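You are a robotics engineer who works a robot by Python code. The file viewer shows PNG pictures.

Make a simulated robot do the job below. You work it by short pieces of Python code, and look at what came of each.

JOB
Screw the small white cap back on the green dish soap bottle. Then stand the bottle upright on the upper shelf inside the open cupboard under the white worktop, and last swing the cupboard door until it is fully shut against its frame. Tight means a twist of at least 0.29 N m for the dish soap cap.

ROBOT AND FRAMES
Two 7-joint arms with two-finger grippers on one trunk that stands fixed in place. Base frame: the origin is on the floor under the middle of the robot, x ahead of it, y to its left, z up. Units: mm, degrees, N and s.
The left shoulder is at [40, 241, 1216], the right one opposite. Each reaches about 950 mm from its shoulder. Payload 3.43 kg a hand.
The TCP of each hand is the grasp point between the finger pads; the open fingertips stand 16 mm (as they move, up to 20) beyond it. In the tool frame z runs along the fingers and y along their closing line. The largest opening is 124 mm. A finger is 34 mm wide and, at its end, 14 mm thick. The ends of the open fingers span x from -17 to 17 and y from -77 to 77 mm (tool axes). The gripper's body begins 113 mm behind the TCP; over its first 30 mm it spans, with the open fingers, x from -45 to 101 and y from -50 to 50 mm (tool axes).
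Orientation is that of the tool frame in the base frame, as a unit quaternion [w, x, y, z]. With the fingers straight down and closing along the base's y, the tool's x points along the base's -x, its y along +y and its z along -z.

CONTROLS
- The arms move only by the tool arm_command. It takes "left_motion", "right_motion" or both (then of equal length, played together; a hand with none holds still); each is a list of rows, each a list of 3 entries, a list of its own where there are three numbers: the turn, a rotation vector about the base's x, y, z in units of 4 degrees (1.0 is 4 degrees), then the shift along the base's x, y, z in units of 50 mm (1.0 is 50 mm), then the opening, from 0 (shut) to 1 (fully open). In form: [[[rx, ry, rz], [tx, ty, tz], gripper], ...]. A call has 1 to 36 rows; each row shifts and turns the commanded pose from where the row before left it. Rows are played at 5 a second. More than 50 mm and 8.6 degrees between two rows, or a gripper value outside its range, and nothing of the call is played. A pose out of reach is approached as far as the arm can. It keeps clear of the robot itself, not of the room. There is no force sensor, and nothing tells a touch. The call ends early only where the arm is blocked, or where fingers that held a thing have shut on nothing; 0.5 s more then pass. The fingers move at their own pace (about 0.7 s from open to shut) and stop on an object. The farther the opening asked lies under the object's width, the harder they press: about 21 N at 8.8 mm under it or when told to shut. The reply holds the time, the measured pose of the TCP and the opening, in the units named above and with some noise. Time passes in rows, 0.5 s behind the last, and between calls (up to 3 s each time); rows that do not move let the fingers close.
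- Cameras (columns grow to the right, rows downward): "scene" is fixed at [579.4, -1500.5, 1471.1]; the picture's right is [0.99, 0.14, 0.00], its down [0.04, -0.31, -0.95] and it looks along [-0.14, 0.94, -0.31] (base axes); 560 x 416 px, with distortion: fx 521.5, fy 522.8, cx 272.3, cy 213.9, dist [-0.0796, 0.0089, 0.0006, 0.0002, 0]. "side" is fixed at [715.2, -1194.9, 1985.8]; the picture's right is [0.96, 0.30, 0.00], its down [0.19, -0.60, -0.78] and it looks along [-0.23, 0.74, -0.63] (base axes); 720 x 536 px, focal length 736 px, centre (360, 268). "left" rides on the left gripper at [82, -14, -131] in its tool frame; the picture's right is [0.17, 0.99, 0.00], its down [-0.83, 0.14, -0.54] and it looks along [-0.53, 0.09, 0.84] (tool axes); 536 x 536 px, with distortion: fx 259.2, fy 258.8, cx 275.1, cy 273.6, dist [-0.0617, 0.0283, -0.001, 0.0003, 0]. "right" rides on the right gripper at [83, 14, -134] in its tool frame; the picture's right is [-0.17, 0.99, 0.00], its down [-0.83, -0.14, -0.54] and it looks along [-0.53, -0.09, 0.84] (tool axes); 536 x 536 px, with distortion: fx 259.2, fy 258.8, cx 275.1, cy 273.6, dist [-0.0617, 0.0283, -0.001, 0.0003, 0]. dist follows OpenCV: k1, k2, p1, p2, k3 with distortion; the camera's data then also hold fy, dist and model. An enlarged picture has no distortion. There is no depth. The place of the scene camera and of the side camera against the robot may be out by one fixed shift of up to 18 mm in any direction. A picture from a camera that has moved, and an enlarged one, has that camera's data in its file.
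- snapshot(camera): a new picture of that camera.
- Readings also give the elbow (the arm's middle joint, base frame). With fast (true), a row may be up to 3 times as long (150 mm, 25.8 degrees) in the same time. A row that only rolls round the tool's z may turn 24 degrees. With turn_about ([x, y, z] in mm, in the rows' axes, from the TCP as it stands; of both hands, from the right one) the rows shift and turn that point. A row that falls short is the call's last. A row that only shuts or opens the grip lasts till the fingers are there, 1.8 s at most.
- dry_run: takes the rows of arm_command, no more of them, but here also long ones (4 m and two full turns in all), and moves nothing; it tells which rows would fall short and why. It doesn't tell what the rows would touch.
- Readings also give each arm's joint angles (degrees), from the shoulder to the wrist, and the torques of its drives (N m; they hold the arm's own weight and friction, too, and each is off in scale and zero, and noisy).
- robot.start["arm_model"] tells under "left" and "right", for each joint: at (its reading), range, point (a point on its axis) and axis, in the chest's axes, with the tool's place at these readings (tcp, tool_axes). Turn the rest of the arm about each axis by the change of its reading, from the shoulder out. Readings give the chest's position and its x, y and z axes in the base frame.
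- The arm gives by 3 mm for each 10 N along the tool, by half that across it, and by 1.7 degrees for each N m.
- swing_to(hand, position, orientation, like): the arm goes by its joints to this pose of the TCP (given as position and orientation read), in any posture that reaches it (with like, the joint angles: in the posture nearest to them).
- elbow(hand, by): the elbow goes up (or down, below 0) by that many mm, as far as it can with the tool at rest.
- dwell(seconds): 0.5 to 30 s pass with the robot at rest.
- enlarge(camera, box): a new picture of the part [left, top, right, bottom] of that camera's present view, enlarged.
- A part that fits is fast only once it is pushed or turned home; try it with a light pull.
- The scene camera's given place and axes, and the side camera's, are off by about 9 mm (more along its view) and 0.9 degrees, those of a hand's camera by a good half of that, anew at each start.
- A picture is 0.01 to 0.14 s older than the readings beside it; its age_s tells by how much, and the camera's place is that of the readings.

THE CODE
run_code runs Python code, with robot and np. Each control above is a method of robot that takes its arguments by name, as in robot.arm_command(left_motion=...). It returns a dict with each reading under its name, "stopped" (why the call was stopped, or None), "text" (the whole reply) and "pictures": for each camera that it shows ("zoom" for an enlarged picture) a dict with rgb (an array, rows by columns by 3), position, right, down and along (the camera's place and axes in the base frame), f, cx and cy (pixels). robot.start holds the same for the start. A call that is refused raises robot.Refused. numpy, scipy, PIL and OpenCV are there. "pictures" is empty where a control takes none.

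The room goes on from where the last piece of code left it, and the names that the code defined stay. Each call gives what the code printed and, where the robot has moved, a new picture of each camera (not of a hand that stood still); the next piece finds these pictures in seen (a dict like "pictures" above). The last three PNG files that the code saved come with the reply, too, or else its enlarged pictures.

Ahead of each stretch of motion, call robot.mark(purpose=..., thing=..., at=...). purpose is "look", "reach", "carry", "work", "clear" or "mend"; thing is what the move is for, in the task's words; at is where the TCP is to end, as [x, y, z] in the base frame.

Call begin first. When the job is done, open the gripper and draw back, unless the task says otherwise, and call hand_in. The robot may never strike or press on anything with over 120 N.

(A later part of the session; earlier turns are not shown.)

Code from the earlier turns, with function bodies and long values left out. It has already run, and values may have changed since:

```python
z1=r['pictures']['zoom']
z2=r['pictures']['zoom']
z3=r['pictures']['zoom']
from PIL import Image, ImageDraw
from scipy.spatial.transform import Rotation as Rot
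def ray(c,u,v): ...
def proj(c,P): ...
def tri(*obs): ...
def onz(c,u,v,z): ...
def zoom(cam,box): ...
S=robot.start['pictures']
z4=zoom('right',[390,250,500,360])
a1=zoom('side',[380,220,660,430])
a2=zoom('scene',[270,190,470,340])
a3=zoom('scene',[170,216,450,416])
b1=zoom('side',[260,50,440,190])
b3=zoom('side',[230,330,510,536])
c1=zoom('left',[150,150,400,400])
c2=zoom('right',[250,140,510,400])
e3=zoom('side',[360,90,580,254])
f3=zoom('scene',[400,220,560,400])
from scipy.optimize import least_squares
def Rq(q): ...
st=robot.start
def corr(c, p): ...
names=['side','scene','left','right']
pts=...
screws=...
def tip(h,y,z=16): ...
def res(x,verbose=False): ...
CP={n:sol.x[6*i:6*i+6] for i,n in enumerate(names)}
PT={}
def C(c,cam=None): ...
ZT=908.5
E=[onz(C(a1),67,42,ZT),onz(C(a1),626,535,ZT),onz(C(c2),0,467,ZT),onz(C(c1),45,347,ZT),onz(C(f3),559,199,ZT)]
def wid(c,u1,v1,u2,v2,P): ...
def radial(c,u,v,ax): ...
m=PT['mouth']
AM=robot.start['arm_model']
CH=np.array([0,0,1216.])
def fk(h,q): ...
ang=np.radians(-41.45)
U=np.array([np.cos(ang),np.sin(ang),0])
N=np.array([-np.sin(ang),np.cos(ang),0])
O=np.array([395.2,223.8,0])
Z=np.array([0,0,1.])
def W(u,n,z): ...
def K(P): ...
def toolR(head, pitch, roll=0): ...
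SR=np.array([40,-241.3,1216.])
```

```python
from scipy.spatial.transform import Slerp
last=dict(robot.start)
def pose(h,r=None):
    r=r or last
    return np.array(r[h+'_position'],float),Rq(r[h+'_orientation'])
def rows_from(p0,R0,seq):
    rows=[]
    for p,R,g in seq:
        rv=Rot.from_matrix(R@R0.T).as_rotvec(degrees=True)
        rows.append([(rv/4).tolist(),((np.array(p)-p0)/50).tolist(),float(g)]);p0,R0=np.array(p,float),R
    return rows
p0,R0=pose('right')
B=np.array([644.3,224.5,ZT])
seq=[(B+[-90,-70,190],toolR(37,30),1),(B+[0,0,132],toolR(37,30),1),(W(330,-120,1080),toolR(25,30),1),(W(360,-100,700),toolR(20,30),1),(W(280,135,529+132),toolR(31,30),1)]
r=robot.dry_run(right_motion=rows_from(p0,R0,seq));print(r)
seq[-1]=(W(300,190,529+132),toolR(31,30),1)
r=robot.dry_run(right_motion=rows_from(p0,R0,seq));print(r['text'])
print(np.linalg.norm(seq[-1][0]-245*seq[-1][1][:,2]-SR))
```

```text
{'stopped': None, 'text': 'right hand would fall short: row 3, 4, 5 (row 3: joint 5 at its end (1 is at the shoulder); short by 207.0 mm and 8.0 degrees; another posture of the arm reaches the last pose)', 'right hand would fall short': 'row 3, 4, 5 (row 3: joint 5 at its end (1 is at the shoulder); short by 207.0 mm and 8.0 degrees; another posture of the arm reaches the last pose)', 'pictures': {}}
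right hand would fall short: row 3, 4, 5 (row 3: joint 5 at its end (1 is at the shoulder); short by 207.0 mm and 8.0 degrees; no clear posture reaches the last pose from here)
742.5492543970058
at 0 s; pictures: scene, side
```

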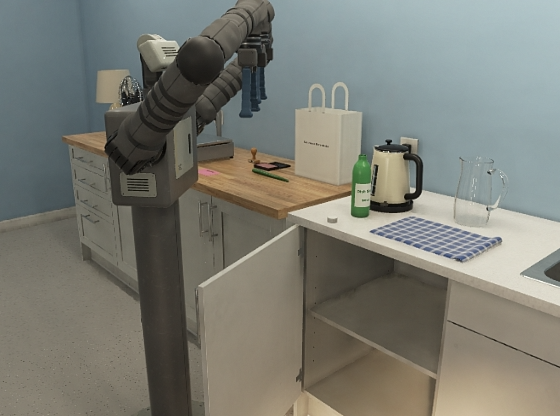

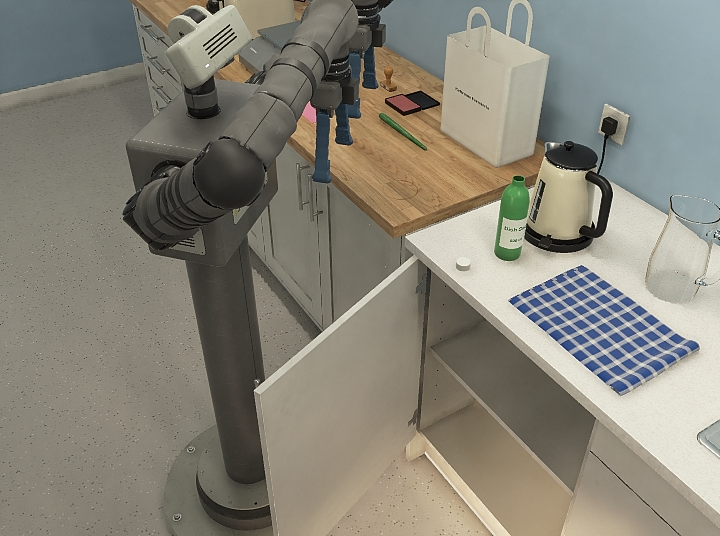

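```python
Z0={h:fk(h,np.zeros(7)) for h in('left','right')}
for h in Z0: print(h,Z0[h][3].round(3).tolist())
def rotm(a,deg):
    t=np.radians(deg);Kx=np.array([[0,-a[2],a[1]],[a[2],0,-a[0]],[-a[1],a[0],0]]);return np.eye(3)+np.sin(t)*Kx+(1-np.cos(t))*Kx@Kx
def fk(h,q):
    p0,R0,P,A=Z0[h];R=np.eye(3);t=np.zeros(3);ps=[];axs=[];Ts=[]
    for i in range(7):
        ps.append(R@P[i]+t);axs.append(R@A[i]);Ri=rotm(A[i],q[i]);t=R@(P[i]-Ri@P[i])+t;R=R@Ri;Ts.append((R,t))
    fk.T=Ts
    return R@p0+t,R@R0,np.array(ps),np.array(axs)
LIM=np.array(AM['right']['range'])
def swiv(h,ps):
    s,w=ps[1],ps[5];e=ps[2];d=(w-s)/np.linalg.norm(w-s)
    dn=-Z-(-Z@d)*d;dn/=np.linalg.norm(dn);out=np.cross(dn,d)*(1 if h=='right' else -1)
    return np.degrees(np.arctan2((e-s)@out,(e-s)@dn))   # 0 down, 90 outward, 180 up
def dik(h,q,p,R,it=30):
    q=np.array(q,float)
    for _ in range(it):
        pp,RR,ps,ax=fk(h,q)
        e=np.concatenate([(p-pp)/1000,0.3*Rot.from_matrix(R@RR.T).as_rotvec()])
        if np.linalg.norm(e)<1e-5: break
        J=np.concatenate([np.cross(ax,(pp-ps)/1000).T,0.3*ax.T])
        q+=np.degrees(J.T@np.linalg.solve(J@J.T+1e-5*np.eye(6),e))
    return q,np.linalg.norm(e)*1000
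def iks(h,p,R,sw,br):
    best=None
    for q5 in (-120,0,120):
        q0=np.array([60,30,-sw*0.7,50,q5,br*60,0.])
        def f(q):
            pp,RR,ps,ax=fk(h,q)
            return np.concatenate([(p-pp)/3,Rot.from_matrix(R@RR.T).as_rotvec(degrees=True),[((swiv(h,ps)-sw+180)%360-180)*0.3]])
        s=least_squares(f,q0,bounds=([-180,-89,-300,10.1,-400,0 if br>0 else -180,-400],[260,89,300,160,400,180 if br>0 else 0,400]),max_nfev=60)
        if s.cost<1e-3:
            q=s.x;q[[2,4,6]]=(q[[2,4,6]]+180)%360-180;return q
    return None
print(swiv('right',fk('right',AM['right']['at'])[2]),swiv('left',fk('left',AM['left']['at'])[2]))
def interp(p0,R0,p1,R1,n):
    rv=Rot.from_matrix(R1@R0.T).as_rotvec()
    return [(p0+(p1-p0)*t,Rot.from_rotvec(rv*t).as_matrix()@R0) for t in np.arange(1,n+1)/n]
seq[-1]=(W(280,135,529+132),toolR(31,30),1)
q=np.array(AM['right']['at']);pa,Ra=p0,R0
for p,R,g in seq:
    for pp,RR in interp(pa,Ra,p,R,20): q,e=dik('right',q,pp,RR)
    pa,Ra=p,R;print(q.round(),round(e,2),round(swiv('right',fk('right',q)[2])))
for p,R,g in seq[1:]:
    print(K(p).round())
    for sw in (45,75,105,135):
        print('  ',sw,[None if (q:=iks('right',p,R,sw,br)) is None else q.round().tolist() for br in (1,-1)])
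```

```text
left [[0.0, -1.0, 0.0], [1.0, 0.0, -0.0], [0.0, -0.0, 1.0], [-0.0, -1.0, -0.0], [-0.0, -0.0, 1.0], [-0.0, -0.866, 0.5], [-0.0, 0.0, 1.0]]
right [[0.0, -1.0, 0.0], [-1.0, 0.0, 0.0], [-0.0, 0.0, -1.0], [-0.0, -1.0, -0.0], [-0.0, 0.0, -1.0], [-0.0, -0.866, -0.5], [-0.0, 0.0, -1.0]]
102.20368692434162 99.87872951386268
[  97.   15.  -96.  113. -165.   72. -119.] 0.0 98
[  89.    3.  -97.   86. -162.   58. -123.] 0.0 95
[  97.   49. -100.  133. -168.   70. -120.] 0.0 96
[  52.   33. -105.   90. -218.   52.  -88.] 0.0 93
[  49.  -11.  -96.   25. -222.   15.  -71.] 0.01 76
[ 186.  165. 1040.]
   45 [[58.0, -4.0, -59.0, 86.0, 177.0, 77.0, -167.0], [58.0, -4.0, -59.0, 86.0, 40.0, -77.0, 56.0]]
   75 [[76.0, 3.0, -81.0, 86.0, -170.0, 66.0, -141.0], [76.0, 3.0, -82.0, 86.0, 47.0, -66.0, 75.0]]
   105 [[95.0, 1.0, -105.0, 86.0, -159.0, 53.0, -113.0], [95.0, 1.0, -105.0, 86.0, 49.0, -53.0, 94.0]]
   135 [[113.0, -7.0, -127.0, 86.0, -156.0, 38.0, -81.0], [113.0, -7.0, -127.0, 86.0, 44.0, -38.0, 118.0]]
[ 330. -120. 1080.]
   45 [[42.0, 31.0, -37.0, 133.0, 177.0, 102.0, -177.0], [42.0, 31.0, -37.0, 133.0, 60.0, -102.0, 67.0]]
   75 [[69.0, 47.0, -69.0, 133.0, -172.0, 83.0, -144.0], [69.0, 47.0, -69.0, 133.0, 56.0, -83.0, 84.0]]
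   105 [[108.0, 47.0, -113.0, 133.0, -169.0, 65.0, -110.0], [108.0, 47.0, -113.0, 133.0, 46.0, -65.0, 105.0]]
   135 [[134.0, 30.0, -144.0, 133.0, -178.0, 51.0, -71.0], [134.0, 30.0, -144.0, 133.0, 29.0, -51.0, 136.0]]
[ 360. -100.  700.]
   45 [[16.0, 26.0, -50.0, 90.0, 157.0, 37.0, -139.0], [16.0, 26.0, -50.0, 90.0, -4.0, -37.0, 60.0]]
   75 [[38.0, 34.0, -83.0, 90.0, 145.0, 45.0, -105.0], [38.0, 34.0, -83.0, 90.0, -11.0, -45.0, 99.0]]
   105 [[61.0, 30.0, -118.0, 90.0, 141.0, 56.0, -78.0], [61.0, 30.0, -118.0, 90.0, -9.0, -56.0, 132.0]]
   135 [[77.0, 16.0, -147.0, 90.0, 142.0, 66.0, -56.0], [77.0, 16.0, -147.0, 90.0, -2.0, -66.0, 161.0]]
[280. 135. 661.]
   45 [[42.0, -12.0, -66.0, 25.0, 139.0, 10.0, -100.0], [42.0, -12.0, -66.0, 25.0, -37.0, -10.0, 85.0]]
   75 [[49.0, -11.0, -94.0, 25.0, 138.0, 15.0, -72.0], [49.0, -11.0, -94.0, 25.0, -35.0, -15.0, 116.0]]
   105 [[54.0, -13.0, -122.0, 25.0, 145.0, 19.0, -51.0], [54.0, -13.0, -122.0, 25.0, -26.0, -19.0, 139.0]]
   135 [[59.0, -17.0, -151.0, 25.0, 154.0, 23.0, -32.0], [59.0, -17.0, -151.0, 25.0, -14.0, -23.0, 159.0]]
at 0 s; pictures: none, as the robot has not moved
```

```python
def Rdown(yaw): return toolR(yaw,90)
capP=np.array([552.5,146,0])
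pl,Rl=pose('left')
sq=[(capP+[0,0,1010],Rdown(110)),(capP+[0,0,929],Rdown(110)),(capP+[0,0,1100],Rdown(160)),(np.array([644,224.5,1170]),Rdown(260)),(np.array([644,224.5,1125]),Rdown(260)),(np.array([644,224.5,1125]),Rdown(100)),(np.array([644,224.5,1125]),Rdown(-50))]
q=np.array(AM['left']['at']);pa,Ra=pl,Rl
for p,R in sq:
    for pp,RR in interp(pa,Ra,p,R,20): q,e=dik('left',q,pp,RR)
    pa,Ra=p,R;print(q.round(),round(e,2),round(swiv('left',fk('left',q)[2])))
for p,R in sq[1:5:3]:
    for sw in (45,75,105,135):
        print('  ',sw,[None if (q:=iks('left',p,R,sw,br)) is None else q.round().tolist() for br in (1,-1)])
for y0 in (250,270,290,310):
    s2=[(p,R,0.5) for p,R in sq[:3]]+[(np.array([644,224.5,1170]),Rdown(y0),.5)]+[(np.array([644,224.5,1125]),Rdown(y0-d),.5) for d in range(0,381,20)]
    print(y0,robot.dry_run(left_motion=rows_from(pl,Rl,s2))['text'])
# right swing
Rg=toolR(37,30);Pg=B+[0,0,132]
for back in (110,150):
  qg=iks('right',Pg-back*Rg[:,2],Rg,90,-1);print(qg.round())
  for t in np.linspace(0,1,9):
    p,R,ps,_=fk('right',np.array(AM['right']['at'])*(1-t)+qg*t);print(p.round(),R[:,2],R[:,0])
```

```text
[  94.   34.  -90.   94. -123.  113.  -47.] 0.0 91
[  86.   34.  -91.   94. -127.  105.  -43.] 0.0 90
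[ 100.   32.  -83.   90. -127.  127.   -5.] 0.0 87
[ 103.   27.  -79.   60. -143.  142.   59.] 0.0 81
[  97.   29.  -76.   65. -144.  139.   64.] 0.01 78
[ 108.   29.  -97.   65. -119.  122.  -86.] 0.0 96
[ 114.   28. -109.   65. -106.  113. -233.] 0.0 107
   45 [[54.0, 21.0, -43.0, 94.0, 155.0, 169.0, -100.0], [54.0, 21.0, -43.0, 94.0, 133.0, -169.0, -122.0]]
   75 [[74.0, 32.0, -73.0, 94.0, -145.0, 122.0, -53.0], [74.0, 32.0, -73.0, 94.0, 119.0, -122.0, -149.0]]
   105 [[98.0, 32.0, -109.0, 94.0, -110.0, 90.0, -37.0], [98.0, 32.0, -109.0, 94.0, 123.0, -90.0, -163.0]]
   135 [[118.0, 20.0, -139.0, 94.0, -78.0, 63.0, -35.0], [118.0, 20.0, -139.0, 94.0, 136.0, -63.0, 179.0]]
   45 [None, None]
   75 [[95.0, 28.0, -73.0, 65.0, -150.0, 143.0, 61.0], [95.0, 28.0, -73.0, 65.0, 142.0, -143.0, -7.0]]
   105 [[113.0, 28.0, -107.0, 65.0, -108.0, 115.0, 76.0], [113.0, 28.0, -107.0, 65.0, 148.0, -115.0, -28.0]]
   135 [[127.0, 20.0, -138.0, 65.0, -73.0, 95.0, 77.0], [127.0, 20.0, -138.0, 65.0, 165.0, -95.0, -46.0]]
250 left hand would fall short: row 18, 19, 20, 21, 22, 23, 24 (row 18: joint 7 at its end (1 is at the shoulder); short by 1.0 mm and 19.0 degrees; another posture of the arm reaches the last pose)
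270 left hand would fall short: row 19, 20, 21, 22, 23, 24 (row 19: joint 7 at its end (1 is at the shoulder); short by 0.0 mm and 19.0 degrees; another posture of the arm reaches the last pose)
290 left hand would fall short: row 20, 21, 22, 23, 24 (row 20: joint 7 at its end (1 is at the shoulder); short by 1.0 mm and 19.0 degrees; another posture of the arm reaches the last pose)
310 left hand would fall short: row 21, 22, 23, 24 (row 21: joint 7 at its end (1 is at the shoulder); short by 0.0 mm and 19.0 degrees; another posture of the arm reaches the last pose)
[ 90.  13. -90. 109.  55. -75.  94.]
[ 327.  -94. 1305.] [-0.  0. -1.] [-1.   -0.02  0.  ]
[ 320.  -13. 1278.] [-0.14  0.25 -0.96] [-0.96  0.19  0.19]
[ 299.   73. 1281.] [-0.32  0.53 -0.78] [-0.72  0.4   0.57]
[ 293.  149. 1313.] [-0.41  0.77 -0.48] [-0.17  0.46  0.87]
[ 328.  206. 1350.] [-0.32  0.93 -0.16] [0.54 0.32 0.78]
[ 403.  238. 1356.] [-0.04  1.    0.05] [0.98 0.03 0.21]
[ 490.  242. 1308.] [0.31 0.95 0.03] [ 0.83 -0.26 -0.5 ]
[ 553.  217. 1211.] [ 0.59  0.79 -0.2 ] [ 0.22 -0.39 -0.89]
[ 568.  167. 1096.] [ 0.69  0.52 -0.5 ] [-0.4  -0.3  -0.87]
[ 92.  16. -88. 117.  59. -80.  98.]
[ 327.  -94. 1305.] [-0.  0. -1.] [-1.   -0.02  0.  ]
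[ 316.  -14. 1278.] [-0.14  0.26 -0.96] [-0.96  0.19  0.19]
[ 288.   71. 1282.] [-0.32  0.54 -0.78] [-0.73  0.39  0.57]
[ 277.  145. 1317.] [-0.42  0.78 -0.47] [-0.17  0.44  0.88]
[ 308.  198. 1358.] [-0.33  0.94 -0.14] [0.55 0.31 0.78]
[ 381.  227. 1367.] [-0.04  1.    0.06] [0.98 0.03 0.19]
[ 466.  228. 1321.] [0.31 0.95 0.04] [ 0.82 -0.25 -0.52]
[ 526.  200. 1226.] [ 0.59  0.79 -0.2 ] [ 0.21 -0.38 -0.9 ]
[ 541.  146. 1115.] [ 0.69  0.52 -0.5 ] [-0.4  -0.3  -0.87]
at 0 s; pictures: scene, side
```

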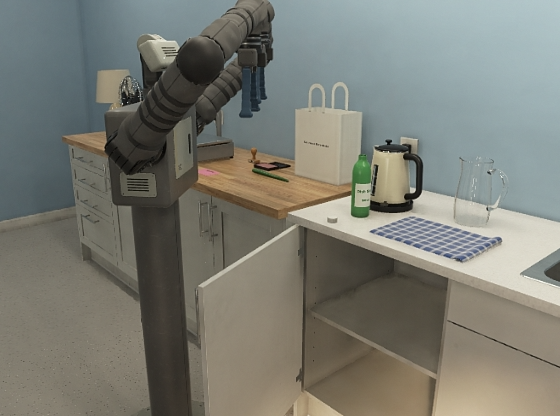

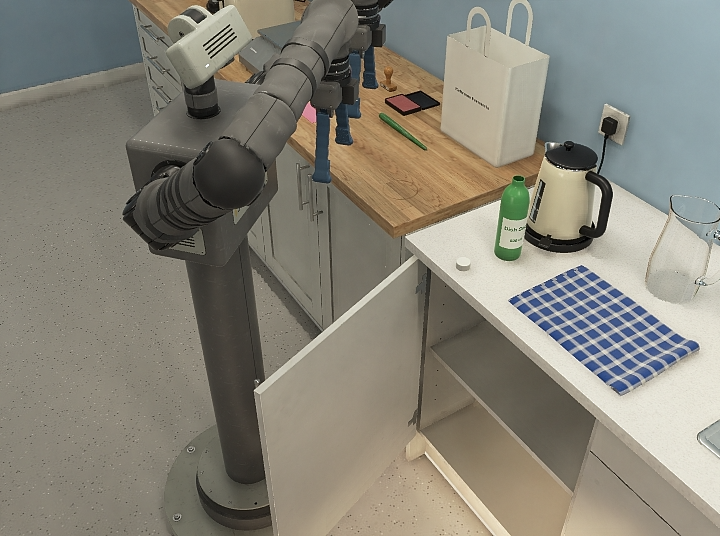

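```python
def hand_spheres(w):
    s=[]
    for z in (-125,-150):
        for y in (-38,-13,13,38):
            for x in (-33,-10,15): s.append((x,y,z,14))
        for y in (-25,0,25):
            for x in (40,65,88): s.append((x,y,z,15))
    for sg in (-1,1):
        for z in np.linspace(-105,8,8):
            y0=35;y1=w/2+8;y=y0+(y1-y0)*min(1,(z+105)/85)
            s.append((0,sg*y,z,15 if z<0 else 12))
        s+= [(sx*9,sg*(w/2+7),9,8) for sx in(-1,1)]
    s.append((0,0,-175,36))
    return np.array(s,float)
def spheres(h,q,w=124):
    p,R,ps,ax=fk(h,q);T=fk.T;y=241.3*(1 if h=='left' else -1);out=[]
    for i,zs,r in [(2,np.linspace(1130,880,7),56),(3,np.linspace(820,743,4),50),(4,np.linspace(720,517,9),47),(5,[490,462],45)]:
        for z in zs: out.append([*(T[i][0]@np.array([40,y,z])+T[i][1]),r])
    out.append([*(T[2][0]@np.array([60,y,850])+T[2][1]),65])
    hs=hand_spheres(w);return np.concatenate([np.array(out),np.c_[hs[:,:3]@R.T+p,hs[:,3]]])
def boxd(P,lo,hi):
    d=np.maximum(np.array(lo)-P,P-np.array(hi));return np.linalg.norm(np.maximum(d,0),axis=1)+np.minimum(d.max(1),0)
dvec=(PT['dti']-PT['dhi']);dvec[2]=0;dvec/=np.linalg.norm(dvec);dn=np.array([-dvec[1],dvec[0],0])
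def cyl(P,c,r,z0,z1):
    a=np.hypot(*(P[:,:2]-c).T)-r;b=np.maximum(z0-P[:,2],P[:,2]-z1);return np.hypot(np.maximum(a,0),np.maximum(b,0))+np.minimum(np.maximum(a,b),0)
def env(s,bottle=True,door=True):
    P=s[:,:3];r=s[:,3];k=K(P);o={}
    o['top']=boxd(k,[-1500,0,876],[2000,620,909]);o['shelf']=boxd(k,[46,72,510],[597,600,529])
    o['wallL']=boxd(k,[28,50,0],[47,600,878]);o['wallR']=boxd(k,[597,32,0],[2000,600,878])
    if door:
        D=P-PT['dti']*[1,1,0];o['door']=boxd(np.c_[D@dvec,D@dn,P[:,2]],[-590,-18,160],[0,0,875])
    o['kettle']=cyl(P,np.array([737,357]),92,908,1150)
    if bottle:o['bottle']=cyl(P,B[:2],32,908,1100)
    return {a:round(float((b-r).min())) for a,b in o.items()}
def ss(a,b): return round(float((np.linalg.norm(a[:,None,:3]-b[None,:,:3],axis=2)-a[:,None,3]-b[None,:,3]).min()))
qL=iks('left',np.array([644,224.5,1160]),Rdown(345),95,1);print(qL)
sL=spheres('left',qL,34)
for P,hd in [(Pg-150*Rg[:,2],37),(Pg-200*Rg[:,2],37),(np.array([530,70,1120]),30),(np.array([540,20,1120]),25)]:
    qg=iks('right',P,toolR(hd,30),90,-1);print(P.round(),qg.round())
    print([ss(spheres('right',np.array(AM['right']['at'])*(1-t)+qg*t),sL) for t in np.linspace(0,1,13)])
for yaw in (90,110,130,150):
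    q=iks('left',capP+[0,0,929],Rdown(yaw),95,1);print(yaw,env(spheres('left',q,60)))
sR=spheres('right',AM['right']['at'])
q=np.array(AM['left']['at']);o=[]
for pp,RR in interp(pl,Rl,capP+[0,0,1000],Rdown(120),14):
    q,e=dik('left',q,pp,RR);s=spheres('left',q,100);o.append((ss(s,sR),env(s)['bottle']))
print(o)
```

```text
[ 109.89   27.53  -95.15   61.39 -121.88  127.63  154.  ]
[ 541.  146. 1116.] [ 92.  16. -88. 117.  59. -80.  98.]
[304, 260, 212, 170, 140, 119, 98, 85, 75, 24, 1, 37, 96]
[ 506.  120. 1140.] [ 94.  20. -85. 125.  64. -86. 101.]
[304, 259, 209, 166, 135, 116, 105, 93, 87, 56, 27, 76, 130]
[ 530   70 1120] [ 92.  25. -87. 127.  62. -90. 106.]
[304, 262, 215, 175, 148, 132, 121, 111, 104, 66, 59, 106, 127]
[ 540   20 1120] [ 92.  31. -88. 130.  63. -92. 108.]
[304, 264, 220, 183, 160, 145, 137, 124, 112, 87, 89, 124, 144]
90 {'top': 0, 'shelf': 380, 'wallL': 93, 'wallR': 379, 'door': 88, 'kettle': 125, 'bottle': 24}
110 {'top': 0, 'shelf': 380, 'wallL': 102, 'wallR': 366, 'door': 93, 'kettle': 125, 'bottle': 30}
130 {'top': 0, 'shelf': 380, 'wallL': 114, 'wallR': 365, 'door': 100, 'kettle': 129, 'bottle': 36}
150 {'top': 0, 'shelf': 380, 'wallL': 106, 'wallR': 365, 'door': 111, 'kettle': 129, 'bottle': 34}
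[(70, 331), (82, 309), (81, 277), (62, 246), (57, 215), (66, 185), (77, 157), (87, 131), (105, 108), (131, 87), (163, 68), (195, 50), (210, 33), (227, 18)]
at 0 s; pictures: none, as the robot has not moved
```

```python
from scipy.interpolate import PchipInterpolator, CubicSpline
CMD={h:[*pose(h,robot.start),1.0] for h in('left','right')}
LOG=[]
def plan(h,wps,v=40,w=7.5,n=None,ramp=0.25,start=None):
    p0,R0,g0=start or CMD[h]
    P=[np.array(p0,float)]+[np.array(a[0],float) for a in wps];Rs=[R0]+[a[1] for a in wps];G=[g0]+[a[2] for a in wps]
    s=[0]
    for i in range(1,len(P)):
        s.append(s[-1]+max(np.linalg.norm(P[i]-P[i-1])/v,np.degrees(Rot.from_matrix(Rs[i]@Rs[i-1].T).magnitude())/w,0.05))
    s=np.array(s);fp=CubicSpline(s,np.array(P),bc_type='natural');fr=Slerp(s,Rot.from_matrix(Rs))
    n=n or max(2,int(np.ceil(s[-1]/(1-ramp))))
    t=(np.arange(n)+.5)/n;vel=np.minimum(1,np.minimum(t,1-t)/ramp);ts=np.minimum(np.cumsum(vel)/vel.sum()*s[-1],s[-1])
    return [(fp(x),fr(x).as_matrix(),float(np.interp(x,s,G))) for x in ts]
def check(h,sq,other=True,**kw):
    q=np.array(last[h+'_joint angles']);oh='left' if h=='right' else 'right'
    so=spheres(oh,last[oh+'_joint angles'],last[oh+'_width']);mn={}
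    for p,R,g in sq:
        q,e=dik(h,q,p,R);s=spheres(h,q,max(g*124,min(last[h+'_width'],63)));o=env(s,**kw);o['arm']=ss(s,so)
        for k in o: mn[k]=min(mn.get(k,1e9),o[k])
    rows=rows_from(*CMD[h][:2],sq)
    print(h,len(sq),'rows; step',round(max(np.linalg.norm(r[1]) for r in rows)*50,1),round(max(np.linalg.norm(r[0]) for r in rows)*4,1),mn,'q',q.round())
    return rows
def show(r,hs=('left','right')):
    print('t',r['time'],'stopped',r['stopped'])
    for h in hs:
        p,R=pose(h,r)
        print(' ',h,p,'err',p-CMD[h][0],Rot.from_matrix(R@CMD[h][1].T).as_rotvec(degrees=True),'w',r[h+'_width'],'\n    q',r[h+'_joint angles'],'tau',r[h+'_joint torques'],'elbow',r[h+'_elbow'])
def play(left=None,right=None,quiet=False):
    global last
    kw={}
    for h,sq in(('left',left),('right',right)):
        if sq is not None: kw[h+'_motion']=rows_from(*CMD[h][:2],sq)
    r=robot.arm_command(**kw);last=r;LOG.append(r)
    for h,sq in(('left',left),('right',right)):
        if sq is not None: CMD[h]=[np.array(sq[-1][0],float),sq[-1][1],sq[-1][2]]
    if r['stopped']: print('STOPPED',r['text'])
    if not quiet: show(r,[h for h in('left','right') if h+'_motion' in kw])
    return r
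sq=plan('left',[(np.array([480,145,1200]),Rdown(62),0.7),(capP+[0,0,985],Rdown(125),60/124)],v=38,w=7.5)
rows=check('left',sq);t=robot.dry_run(left_motion=rows)['text'];print(t)
if 'short' not in t or 'no row' in t.lower():
    robot.mark(purpose='reach',thing='small white cap',at=[552.5,146,930])
    r=play(left=sq);print(r['text'])
```

```text
left 22 rows; step 28.2 7.5 {'top': 56, 'shelf': 436, 'wallL': 141, 'wallR': 393, 'door': 131, 'kettle': 131, 'bottle': 35, 'arm': 55} q [  90.   34.  -87.   94. -127.  113.  -32.]
every row is in reach
t 4.9 stopped None
  left [552.7 146.2 986.7] err [0.2 0.2 1.7] [0.26 0.25 0.08] w 59.9 
    q [90.5, 33.8, -88.2, 94.1, -126.4, 112.9, -31.7] tau [23.04, 1.18, 9.81, -0.02, -0.06, 0.01, -0.12] elbow [361.1, 419.0, 1218.2]
time: 4.9
left_position: [552.7, 146.2, 986.7]
left_orientation: [-0.001, 0.887, -0.461, -0.003]
left_width: 59.9
left_joint angles: [90.5, 33.8, -88.2, 94.1, -126.4, 112.9, -31.7]
left_joint torques: [23.04, 1.18, 9.81, -0.02, -0.06, 0.01, -0.12]
left_elbow: [361.1, 419.0, 1218.2]
right_position: [325.8, -94.5, 1304.8]
right_orientation: [0.0, -0.012, 1.0, 0.0]
right_width: 124.2
right_joint angles: [132.0, 31.4, -81.0, 107.5, -94.2, 133.6, -145.2]
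right_joint torques: [13.79, 0.16, 8.2, -6.44, -0.12, 0.21, 0.27]
right_elbow: [278.4, -407.9, 1441.0]
left joints allow a turn about the tool's z of: [150.0, -220.0]
chest position: [-0.1, -0.4, 1216.2]
chest axes: [[1.0, 0.0, 0.0], [0.0, 1.0, 0.0], [0.0, 0.0, 1.0]]
at 5 s; pictures: scene, left, side
```

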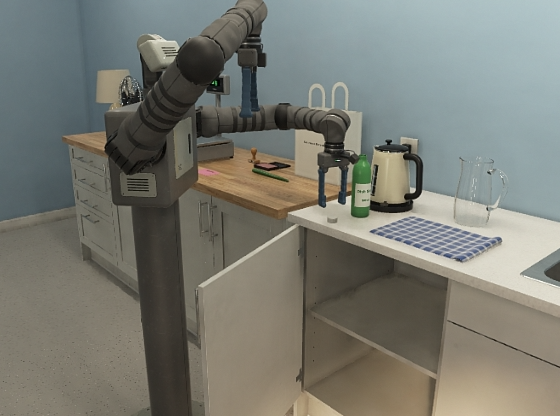

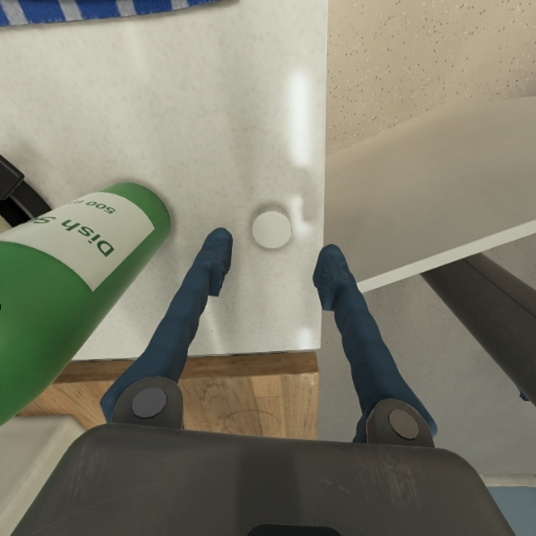

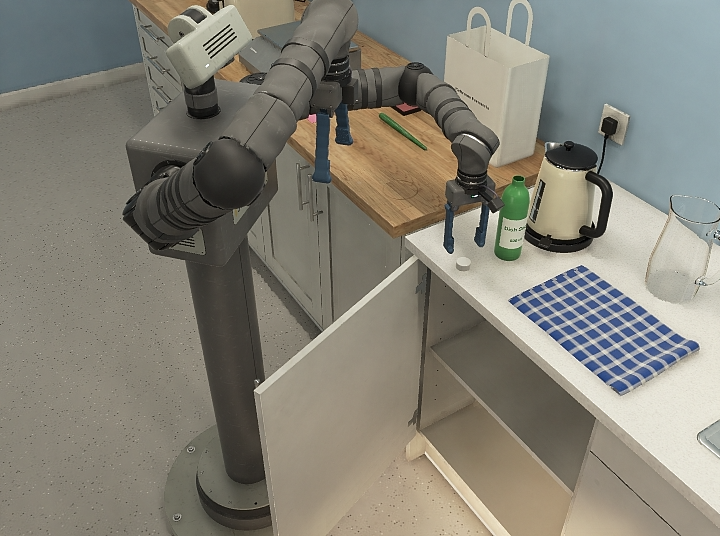

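```python
st1=last
def Zm(cam,box):
    z=zoom(cam,box);z['cam']=cam;return z
h1=Zm('left',[190,170,370,350])
h2=Zm('side',[410,195,530,285])
h3=Zm('scene',[290,165,383,234])
print(proj(C(h1),PT['cap']),proj(h1,PT['cap']))
p,R=pose('left')
for s in(-1,1):
    P=[p+R@np.array([0,s*yy,19]) for yy in (30,37,44)]
    print(s,proj(C(h2),P).round(0).tolist(),proj(C(h3),P).round(0).tolist())
```

```text
[[254.08 189.46]] [[255.87 179.04]]
-1 [[403.0, 292.0], [419.0, 288.0], [436.0, 285.0]] [[302.0, 232.0], [313.0, 230.0], [323.0, 229.0]]
1 [[259.0, 322.0], [242.0, 326.0], [225.0, 329.0]] [[210.0, 246.0], [199.0, 248.0], [188.0, 250.0]]
at 5 s; pictures: 038_zoom.png, 039_zoom.png, 040_zoom.png
```

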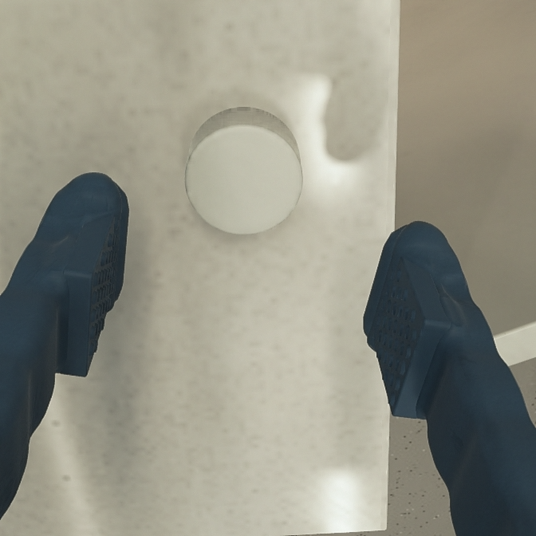

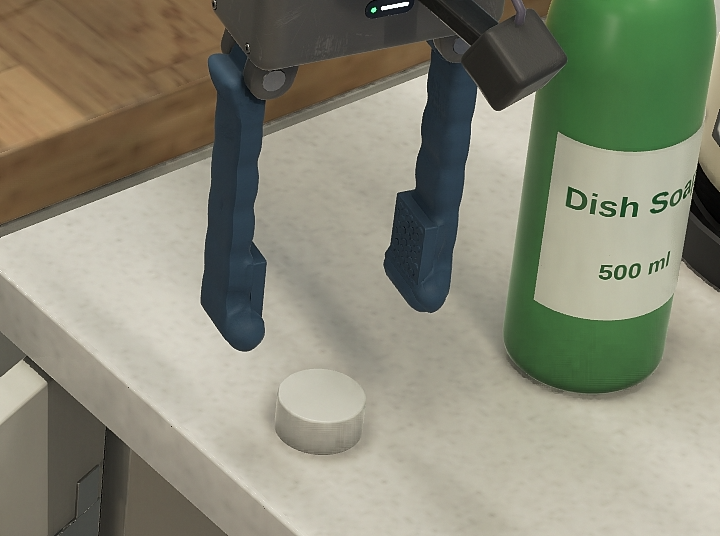

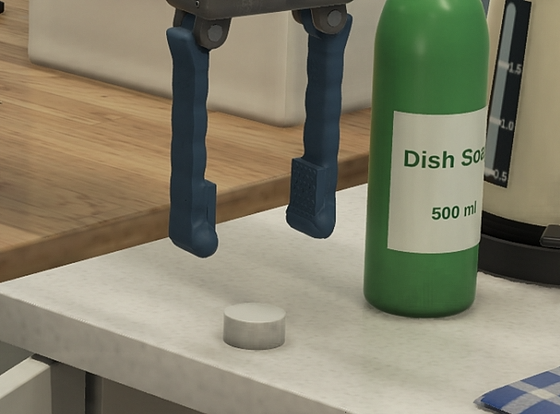

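```python
h4=Zm('left',[260,290,380,410])
h5=Zm('left',[0,130,200,330])
h6=Zm('left',[130,0,370,240])
for k in ('corner','wood'): print(proj(C(h4),PT[k]))
print(proj(C(h6),PT['cloth']))
```

```text
[[279.82 266.68]]
[[277.06 370.3 ]]
[[245.83 -16.17]]
at 5 s; pictures: 041_zoom.png, 042_zoom.png, 043_zoom.png
```

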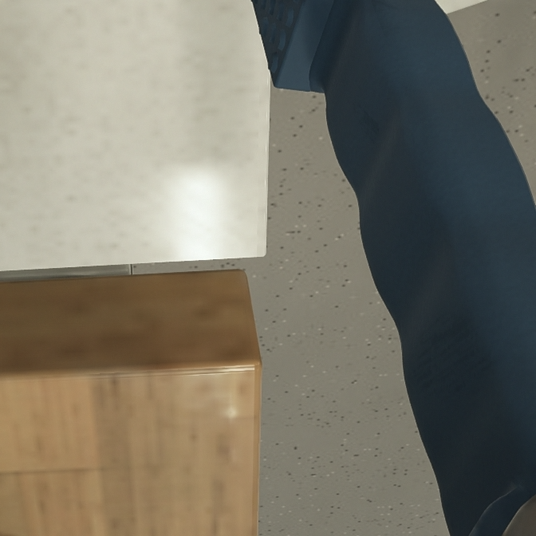

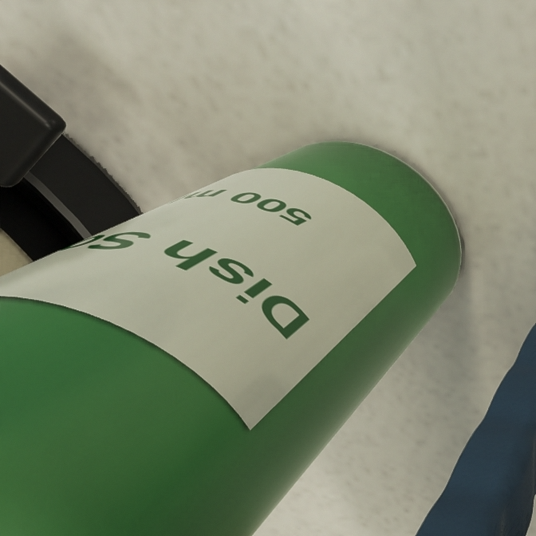

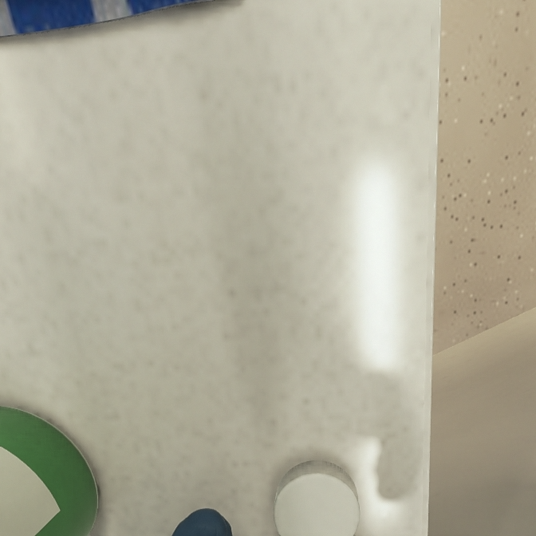

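```python
pts['cap']+=[(h1,243.5,179.5),(h2,321.5,396),(h3,254.5,312.5)]
pts['corner']+=[(h4,266,256)];pts['wood']+=[(h4,260,365)]
pts['lb']=[(h5,416,265),(h2,535,300),(h3,387,247),(z4,119,153),(z3,173,222)]
pts['lt']=[(h5,251,430),(h2,559,132),(h3,394,112),(z4,203,256),(z3,174,298)]
# pad corners: (picture,u,v,hand,state,sx,sy)
pads=[(h1,86,376,'left',st1,1,-1),(h1,393,415,'left',st1,1,1),(h2,398,193,'left',st1,-1,-1),(h2,425,229,'left',st1,1,-1),(h2,265,262,'left',st1,1,1),(h3,292,158,'left',st1,-1,-1),(h3,317,166,'left',st1,1,-1),(h3,216,183,'left',st1,1,1),
(z3,453,268,'left',st,1,1),(c1,66,306,'left',st,1,-1),(c2,240,302,'right',st,1,1),(b1,305,302,'right',st,1,1),(b1,354,309,'right',st,-1,1),(b1,411,91,'left',st,1,1),(b1,453,96,'left',st,-1,1)]
def BA(verbose=True):
    global CP,PT,PADP
    keys=list(pts)
    frames=sorted({tuple(np.round(c['position'],0)) for k in keys for c,u,v in pts[k] if c['cam'] in('left','right')})
    nf=len(frames)
    def res(x,vb=False):
        cp={n:x[6*i:6*i+6] for i,n in enumerate(names)}
        sh=x[24:27];r,h=x[27:29];pa,pz,pz2,py,py2=x[29:34];F=x[34:34+6*nf].reshape(-1,6);P=x[34+6*nf:].reshape(-1,3);out=[]
        def ob(c,u,v,X,sig,tag,fr=True):
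            pp=cp[c['cam']];key=tuple(np.round(c['position'],0))
            if fr and key in frames: pp=pp+F[frames.index(key)]
            e=proj(corr(c,pp),X)[0]-[u,v]
            if vb and np.abs(e).max()>1.5: print(tag,c['cam'],e.round(1))
            out.extend(e/sig)
        for k,X in zip(keys,P):
            for c,u,v in pts[k]: ob(c,u,v,X,1.0,k)
        for c,u,v,a in screws: ob(c,u,v,np.array([r*np.cos(np.radians(a)),r*np.sin(np.radians(a)),h]),1.0,'screw')
        for c,u,v,hd,s,sx,sy in pads:
            w=s[hd+'_width'];p,R=pose(hd,s)
            ob(c,u,v,p+R@np.array([sx*pa,sy*(w/2+(py if w<100 else py2)),pz if w<100 else pz2]),1.5,'pad',fr=c['cam']!=hd)
        for n in names:
            M=np.stack([S[n]['right'],S[n]['down'],S[n]['along']],1)
            if n in('side','scene'): out.extend(cp[n][:3]/0.6);out.extend((cp[n][3:]-M.T@sh)/[6,6,12])
            else: out.extend(cp[n][:3]/0.4);out.extend(cp[n][3:]/[3,3,6])
        out.extend(sh/9);out.extend((F/[.15,.15,.15,.6,.6,.6]).ravel());out.extend([py/2,py2/3])
        return np.array(out)
    x0=np.concatenate([np.zeros(27),[143,142,11,-18,-21,0,0],np.zeros(6*nf),np.concatenate([tri(*pts[k])[0] for k in keys])])
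    sol=least_squares(res,x0,x_scale='jac');res(sol.x,verbose)
    CP={n:sol.x[6*i:6*i+6] for i,n in enumerate(names)};PADP=sol.x[29:34]
    print(CP,sol.x[24:34],sol.cost);print(sol.x[34:34+6*nf].reshape(-1,6))
    sd=np.sqrt(np.diag(np.linalg.inv(sol.jac.T@sol.jac)));o=34+6*nf
    for i,k in enumerate(keys): PT[k]=sol.x[o+3*i:o+3+3*i];print(k,PT[k],sd[o+3*i:o+3+3*i])
BA()
```

```text
cap side [0.8 2.8]
cap left [-1.5  3.3]
cap left [0.8 4. ]
cap side [0.5 2.3]
corner side [-2.3  0.6]
corner scene [-1.9  0.4]
corner left [-1.3  1.6]
dto side [-2.  -1.1]
dti scene [-1.7 -0.1]
handle side [-1.8 -0.1]
handle scene [2.7 0.3]
wood side [-2.9 -1.4]
wood scene [-1.3 -2.4]
wood left [-0.2  2.1]
wood right [2.2 0.7]
wood left [ 0.1 -2.3]
lb scene [0.4 1.6]
lb right [-0.3  2.2]
lt left [-0.4  2. ]
lt side [-0.7  3.6]
lt left [0.6 1.8]
screw right [-1.2 -1.6]
screw right [-1.6 -0.6]
screw side [1.9 0.8]
screw side [2.  0.3]
pad left [ -2.3 -10.3]
pad left [ 3.8 -8.7]
pad side [1.8 1.5]
pad side [-5.1 -8.4]
pad side [  6.6 -10.4]
pad scene [ 2.6 -2.3]
pad scene [-4.3 -2.4]
pad scene [ 2.6 -5.1]
pad left [-0.3  3.2]
pad right [-1.2 -6. ]
pad side [8.7 2.5]
pad side [-5.6  0.1]
pad side [ 8.5 -2.1]
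pad side [-2.2 -3.5]
{'side': array([ -0.48,   0.68,   0.49, -18.38,  -9.84, -14.68]), 'scene': array([ -0.18,   0.58,   0.18,  -7.15,  -9.92, -16.94]), 'left': array([  0.77,  -0.22,   0.09,   4.32,  -7.76, -21.1 ]), 'right': array([ 0.09,  0.13, -0.02,  3.63, -5.22, -2.59])} [ -9.44  -6.14  11.02 143.98 133.42   8.76 -25.86 -30.35   0.81 -10.66] 509.27761830168856
[[-0.84  0.01  0.39 -0.56  4.3  -1.62]
 [-0.53  0.14  0.19  0.91  3.76 -0.47]
 [-1.08 -0.3  -0.61 -0.64  8.08  1.26]]
cap [555.08 146.13 927.65] [0.35 0.57 3.03]
mouth [ 645.81  227.16 1122.58] [0.57 0.79 3.03]
corner [394.65 224.11 910.87] [0.5  0.68 3.08]
dto [ 216.62 -317.44  878.31] [0.59 0.62 3.09]
dti [ 232.38 -323.78  878.56] [0.59 0.63 3.08]
handle [ 197.34 -262.58  842.65] [0.54 0.55 3.1 ]
pen [361.45 650.1  909.33] [0.88 2.27 3.54]
wood [357.04 257.68 910.37] [0.5  0.73 3.1 ]
cloth [672.92  53.4  915.22] [0.74 1.03 3.12]
a [ 518.32  656.13 1066.37] [0.91 2.19 3.32]
dhi [436.3  190.71 874.9 ] [0.69 1.35 3.28]
lb [627.46 200.24 951.57] [0.41 0.71 3.04]
lt [ 627.16  200.34 1031.01] [0.39 0.73 3.02]
at 5 s; pictures: none, as the robot has not moved
```

```python
pads=[(h1,86,376,'left',st1,-1,-1),(h1,393,415,'left',st1,-1,1),(h1,90,276,'left',st1,1,-1),(h1,425,320,'left',st1,1,1),(h2,398,193,'left',st1,-1,-1),(h2,425,229,'left',st1,1,-1),(h2,265,262,'left',st1,1,1),(h3,292,158,'left',st1,-1,-1),(h3,317,166,'left',st1,1,-1),(h3,216,183,'left',st1,1,1),
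(z3,453,268,'left',st,-1,1),(c1,66,306,'left',st,-1,-1),(c2,240,302,'right',st,-1,1),(b1,305,302,'right',st,1,1),(b1,354,309,'right',st,-1,1),(b1,411,91,'left',st,1,1),(b1,453,96,'left',st,-1,1)]
BA()
print('cap bottom',radial(h3,254.5,349.5,PT['cap']+[0,-17,0]),radial(h2,319,454,PT['cap']+[2,-17,0]))
print('cap dia',wid(h1,185.5,179.5,301.5,179.5,PT['cap']))
```

```text
cap side [0.8 1.8]
cap left [0.5 1.7]
handle scene [2.2 0.1]
wood right [ 2.  -0.2]
pad side [ 1.8 -1.1]
pad scene [-0.1  2.6]
pad side [-2.1 -0.3]
pad side [2.1 0.2]
{'side': array([ 0.  ,  0.37,  0.46, -7.85, 12.21, -6.69]), 'scene': array([ 0.32,  0.43,  0.21, -0.25, 13.99, -4.57]), 'left': array([  0.39,   0.02,   0.34,   0.66,  -0.9 , -11.39]), 'right': array([ 0.04,  0.32, -0.06,  6.61,  1.24,  8.23])} [ -1.5   -8.3   -8.13 143.29 132.11  12.09 -13.89 -15.45   2.72  -5.57] 41.447934277462956
[[-0.03 -0.02  0.1   0.27 -0.08  0.15]
 [-0.02 -0.02  0.01 -0.1   0.24  0.21]
 [ 0.1   0.02 -0.09 -0.37  0.02 -0.09]]
cap [555.71 146.64 918.7 ] [0.35 0.57 3.03]
mouth [ 647.34  226.34 1113.73] [0.56 0.78 3.03]
corner [397.08 224.24 902.62] [0.5  0.67 3.08]
dto [ 221.63 -318.38  868.26] [0.58 0.62 3.09]
dti [ 237.43 -324.65  868.43] [0.58 0.63 3.08]
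handle [ 201.9  -263.2   833.11] [0.54 0.55 3.1 ]
pen [362.07 643.69 906.79] [0.86 2.24 3.53]
wood [359.65 257.94 901.45] [0.49 0.72 3.09]
cloth [674.09  54.07 905.6 ] [0.73 1.02 3.12]
a [ 518.34  649.14 1062.02] [0.89 2.15 3.31]
dhi [437.76 189.84 867.55] [0.68 1.34 3.28]
lb [628.  199.9 943.2] [0.41 0.7  3.04]
lt [ 627.7   199.96 1022.92] [0.38 0.72 3.02]
cap bottom (-0.7, np.float64(903.1)) (-1.1, np.float64(903.8))
cap dia 33.653086721902696
at 5 s; pictures: none, as the robot has not moved
```

```python
def overlay(c,Ps,name,crop=None,scale=3,lines=None):
    im=Image.fromarray(np.array(c['rgb'],np.uint8));ox=oy=0
    if crop: im=im.crop(crop);ox,oy=crop[:2]
    im=im.resize((im.width*scale,im.height*scale),Image.BICUBIC);d=ImageDraw.Draw(im)
    for u,v in proj(C(c),np.array(Ps)):
        x,y=(u-ox+.5)*scale,(v-oy+.5)*scale;d.ellipse([x-1.5,y-1.5,x+1.5,y+1.5],fill=(255,0,0))
    im.save(name)
p,R=pose('left')
Ps=[p+R@np.array([x,s*y,z]) for s in(-1,1) for x in(-12,12) for y in(32,42) for z in (24,)]
Ps+=[p+R@np.array([x,s*32.7,-13.9]) for s in(-1,1) for x in(-12,12)]
th=np.radians(np.arange(0,360,15))
Ps+=[PT['cap']+[16.9*np.cos(t),16.9*np.sin(t),dz] for t in th for dz in(0,-16)]
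overlay(h3,Ps,'o1.png',(150,140,360,360),4);overlay(h2,Ps,'o2.png',(180,170,480,470),3)
```

```text
at 5 s; pictures: o1.png, o2.png
```

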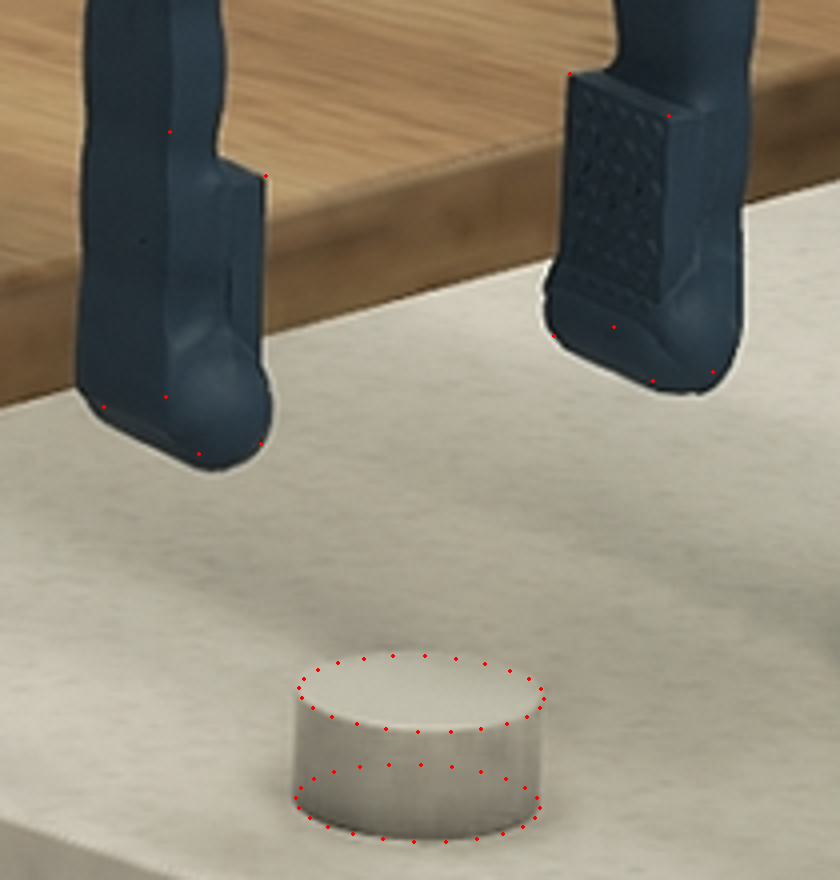

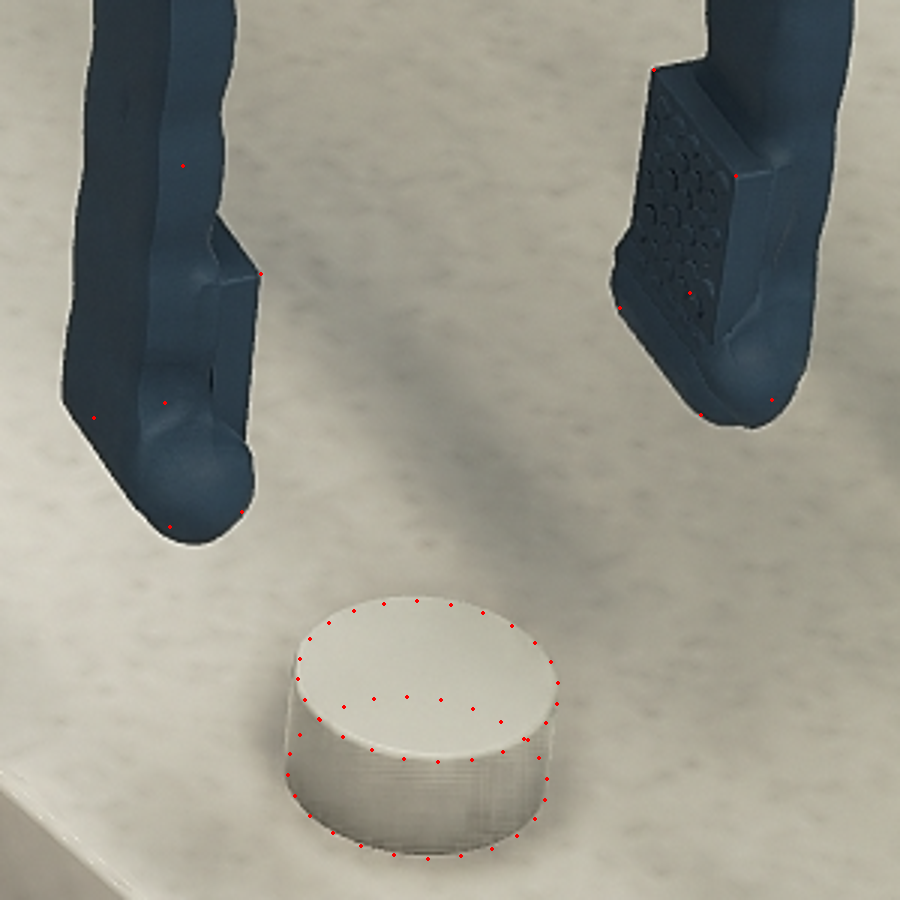

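```python
import inspect
robot.mark(purpose='reach',thing='small white cap',at=[555.5,146.5,928.5])
sq=plan('left',[(np.array([555.5,146.5,928.5]),Rdown(125),52/124)],n=7,ramp=0.4)
r=play(left=sq);st2=r
i1=Zm('left',[200,170,350,320])
i2=Zm('side',[410,205,530,295])
i3=Zm('scene',[290,175,383,244])
```

```text
t 7.0 stopped None
  left [554.2 147.5 930.6] err [-1.3  1.   2.1] [-0.05 -0.1   0.08] w 51.9 
    q [84.0, 33.8, -87.9, 93.7, -129.7, 108.2, -29.8] tau [23.08, 0.69, 9.16, 0.05, -0.17, 0.04, -0.21] elbow [359.0, 420.2, 1179.6]
at 7 s; pictures: scene, left, side, 045_zoom.png, 046_zoom.png, 047_zoom.png
```

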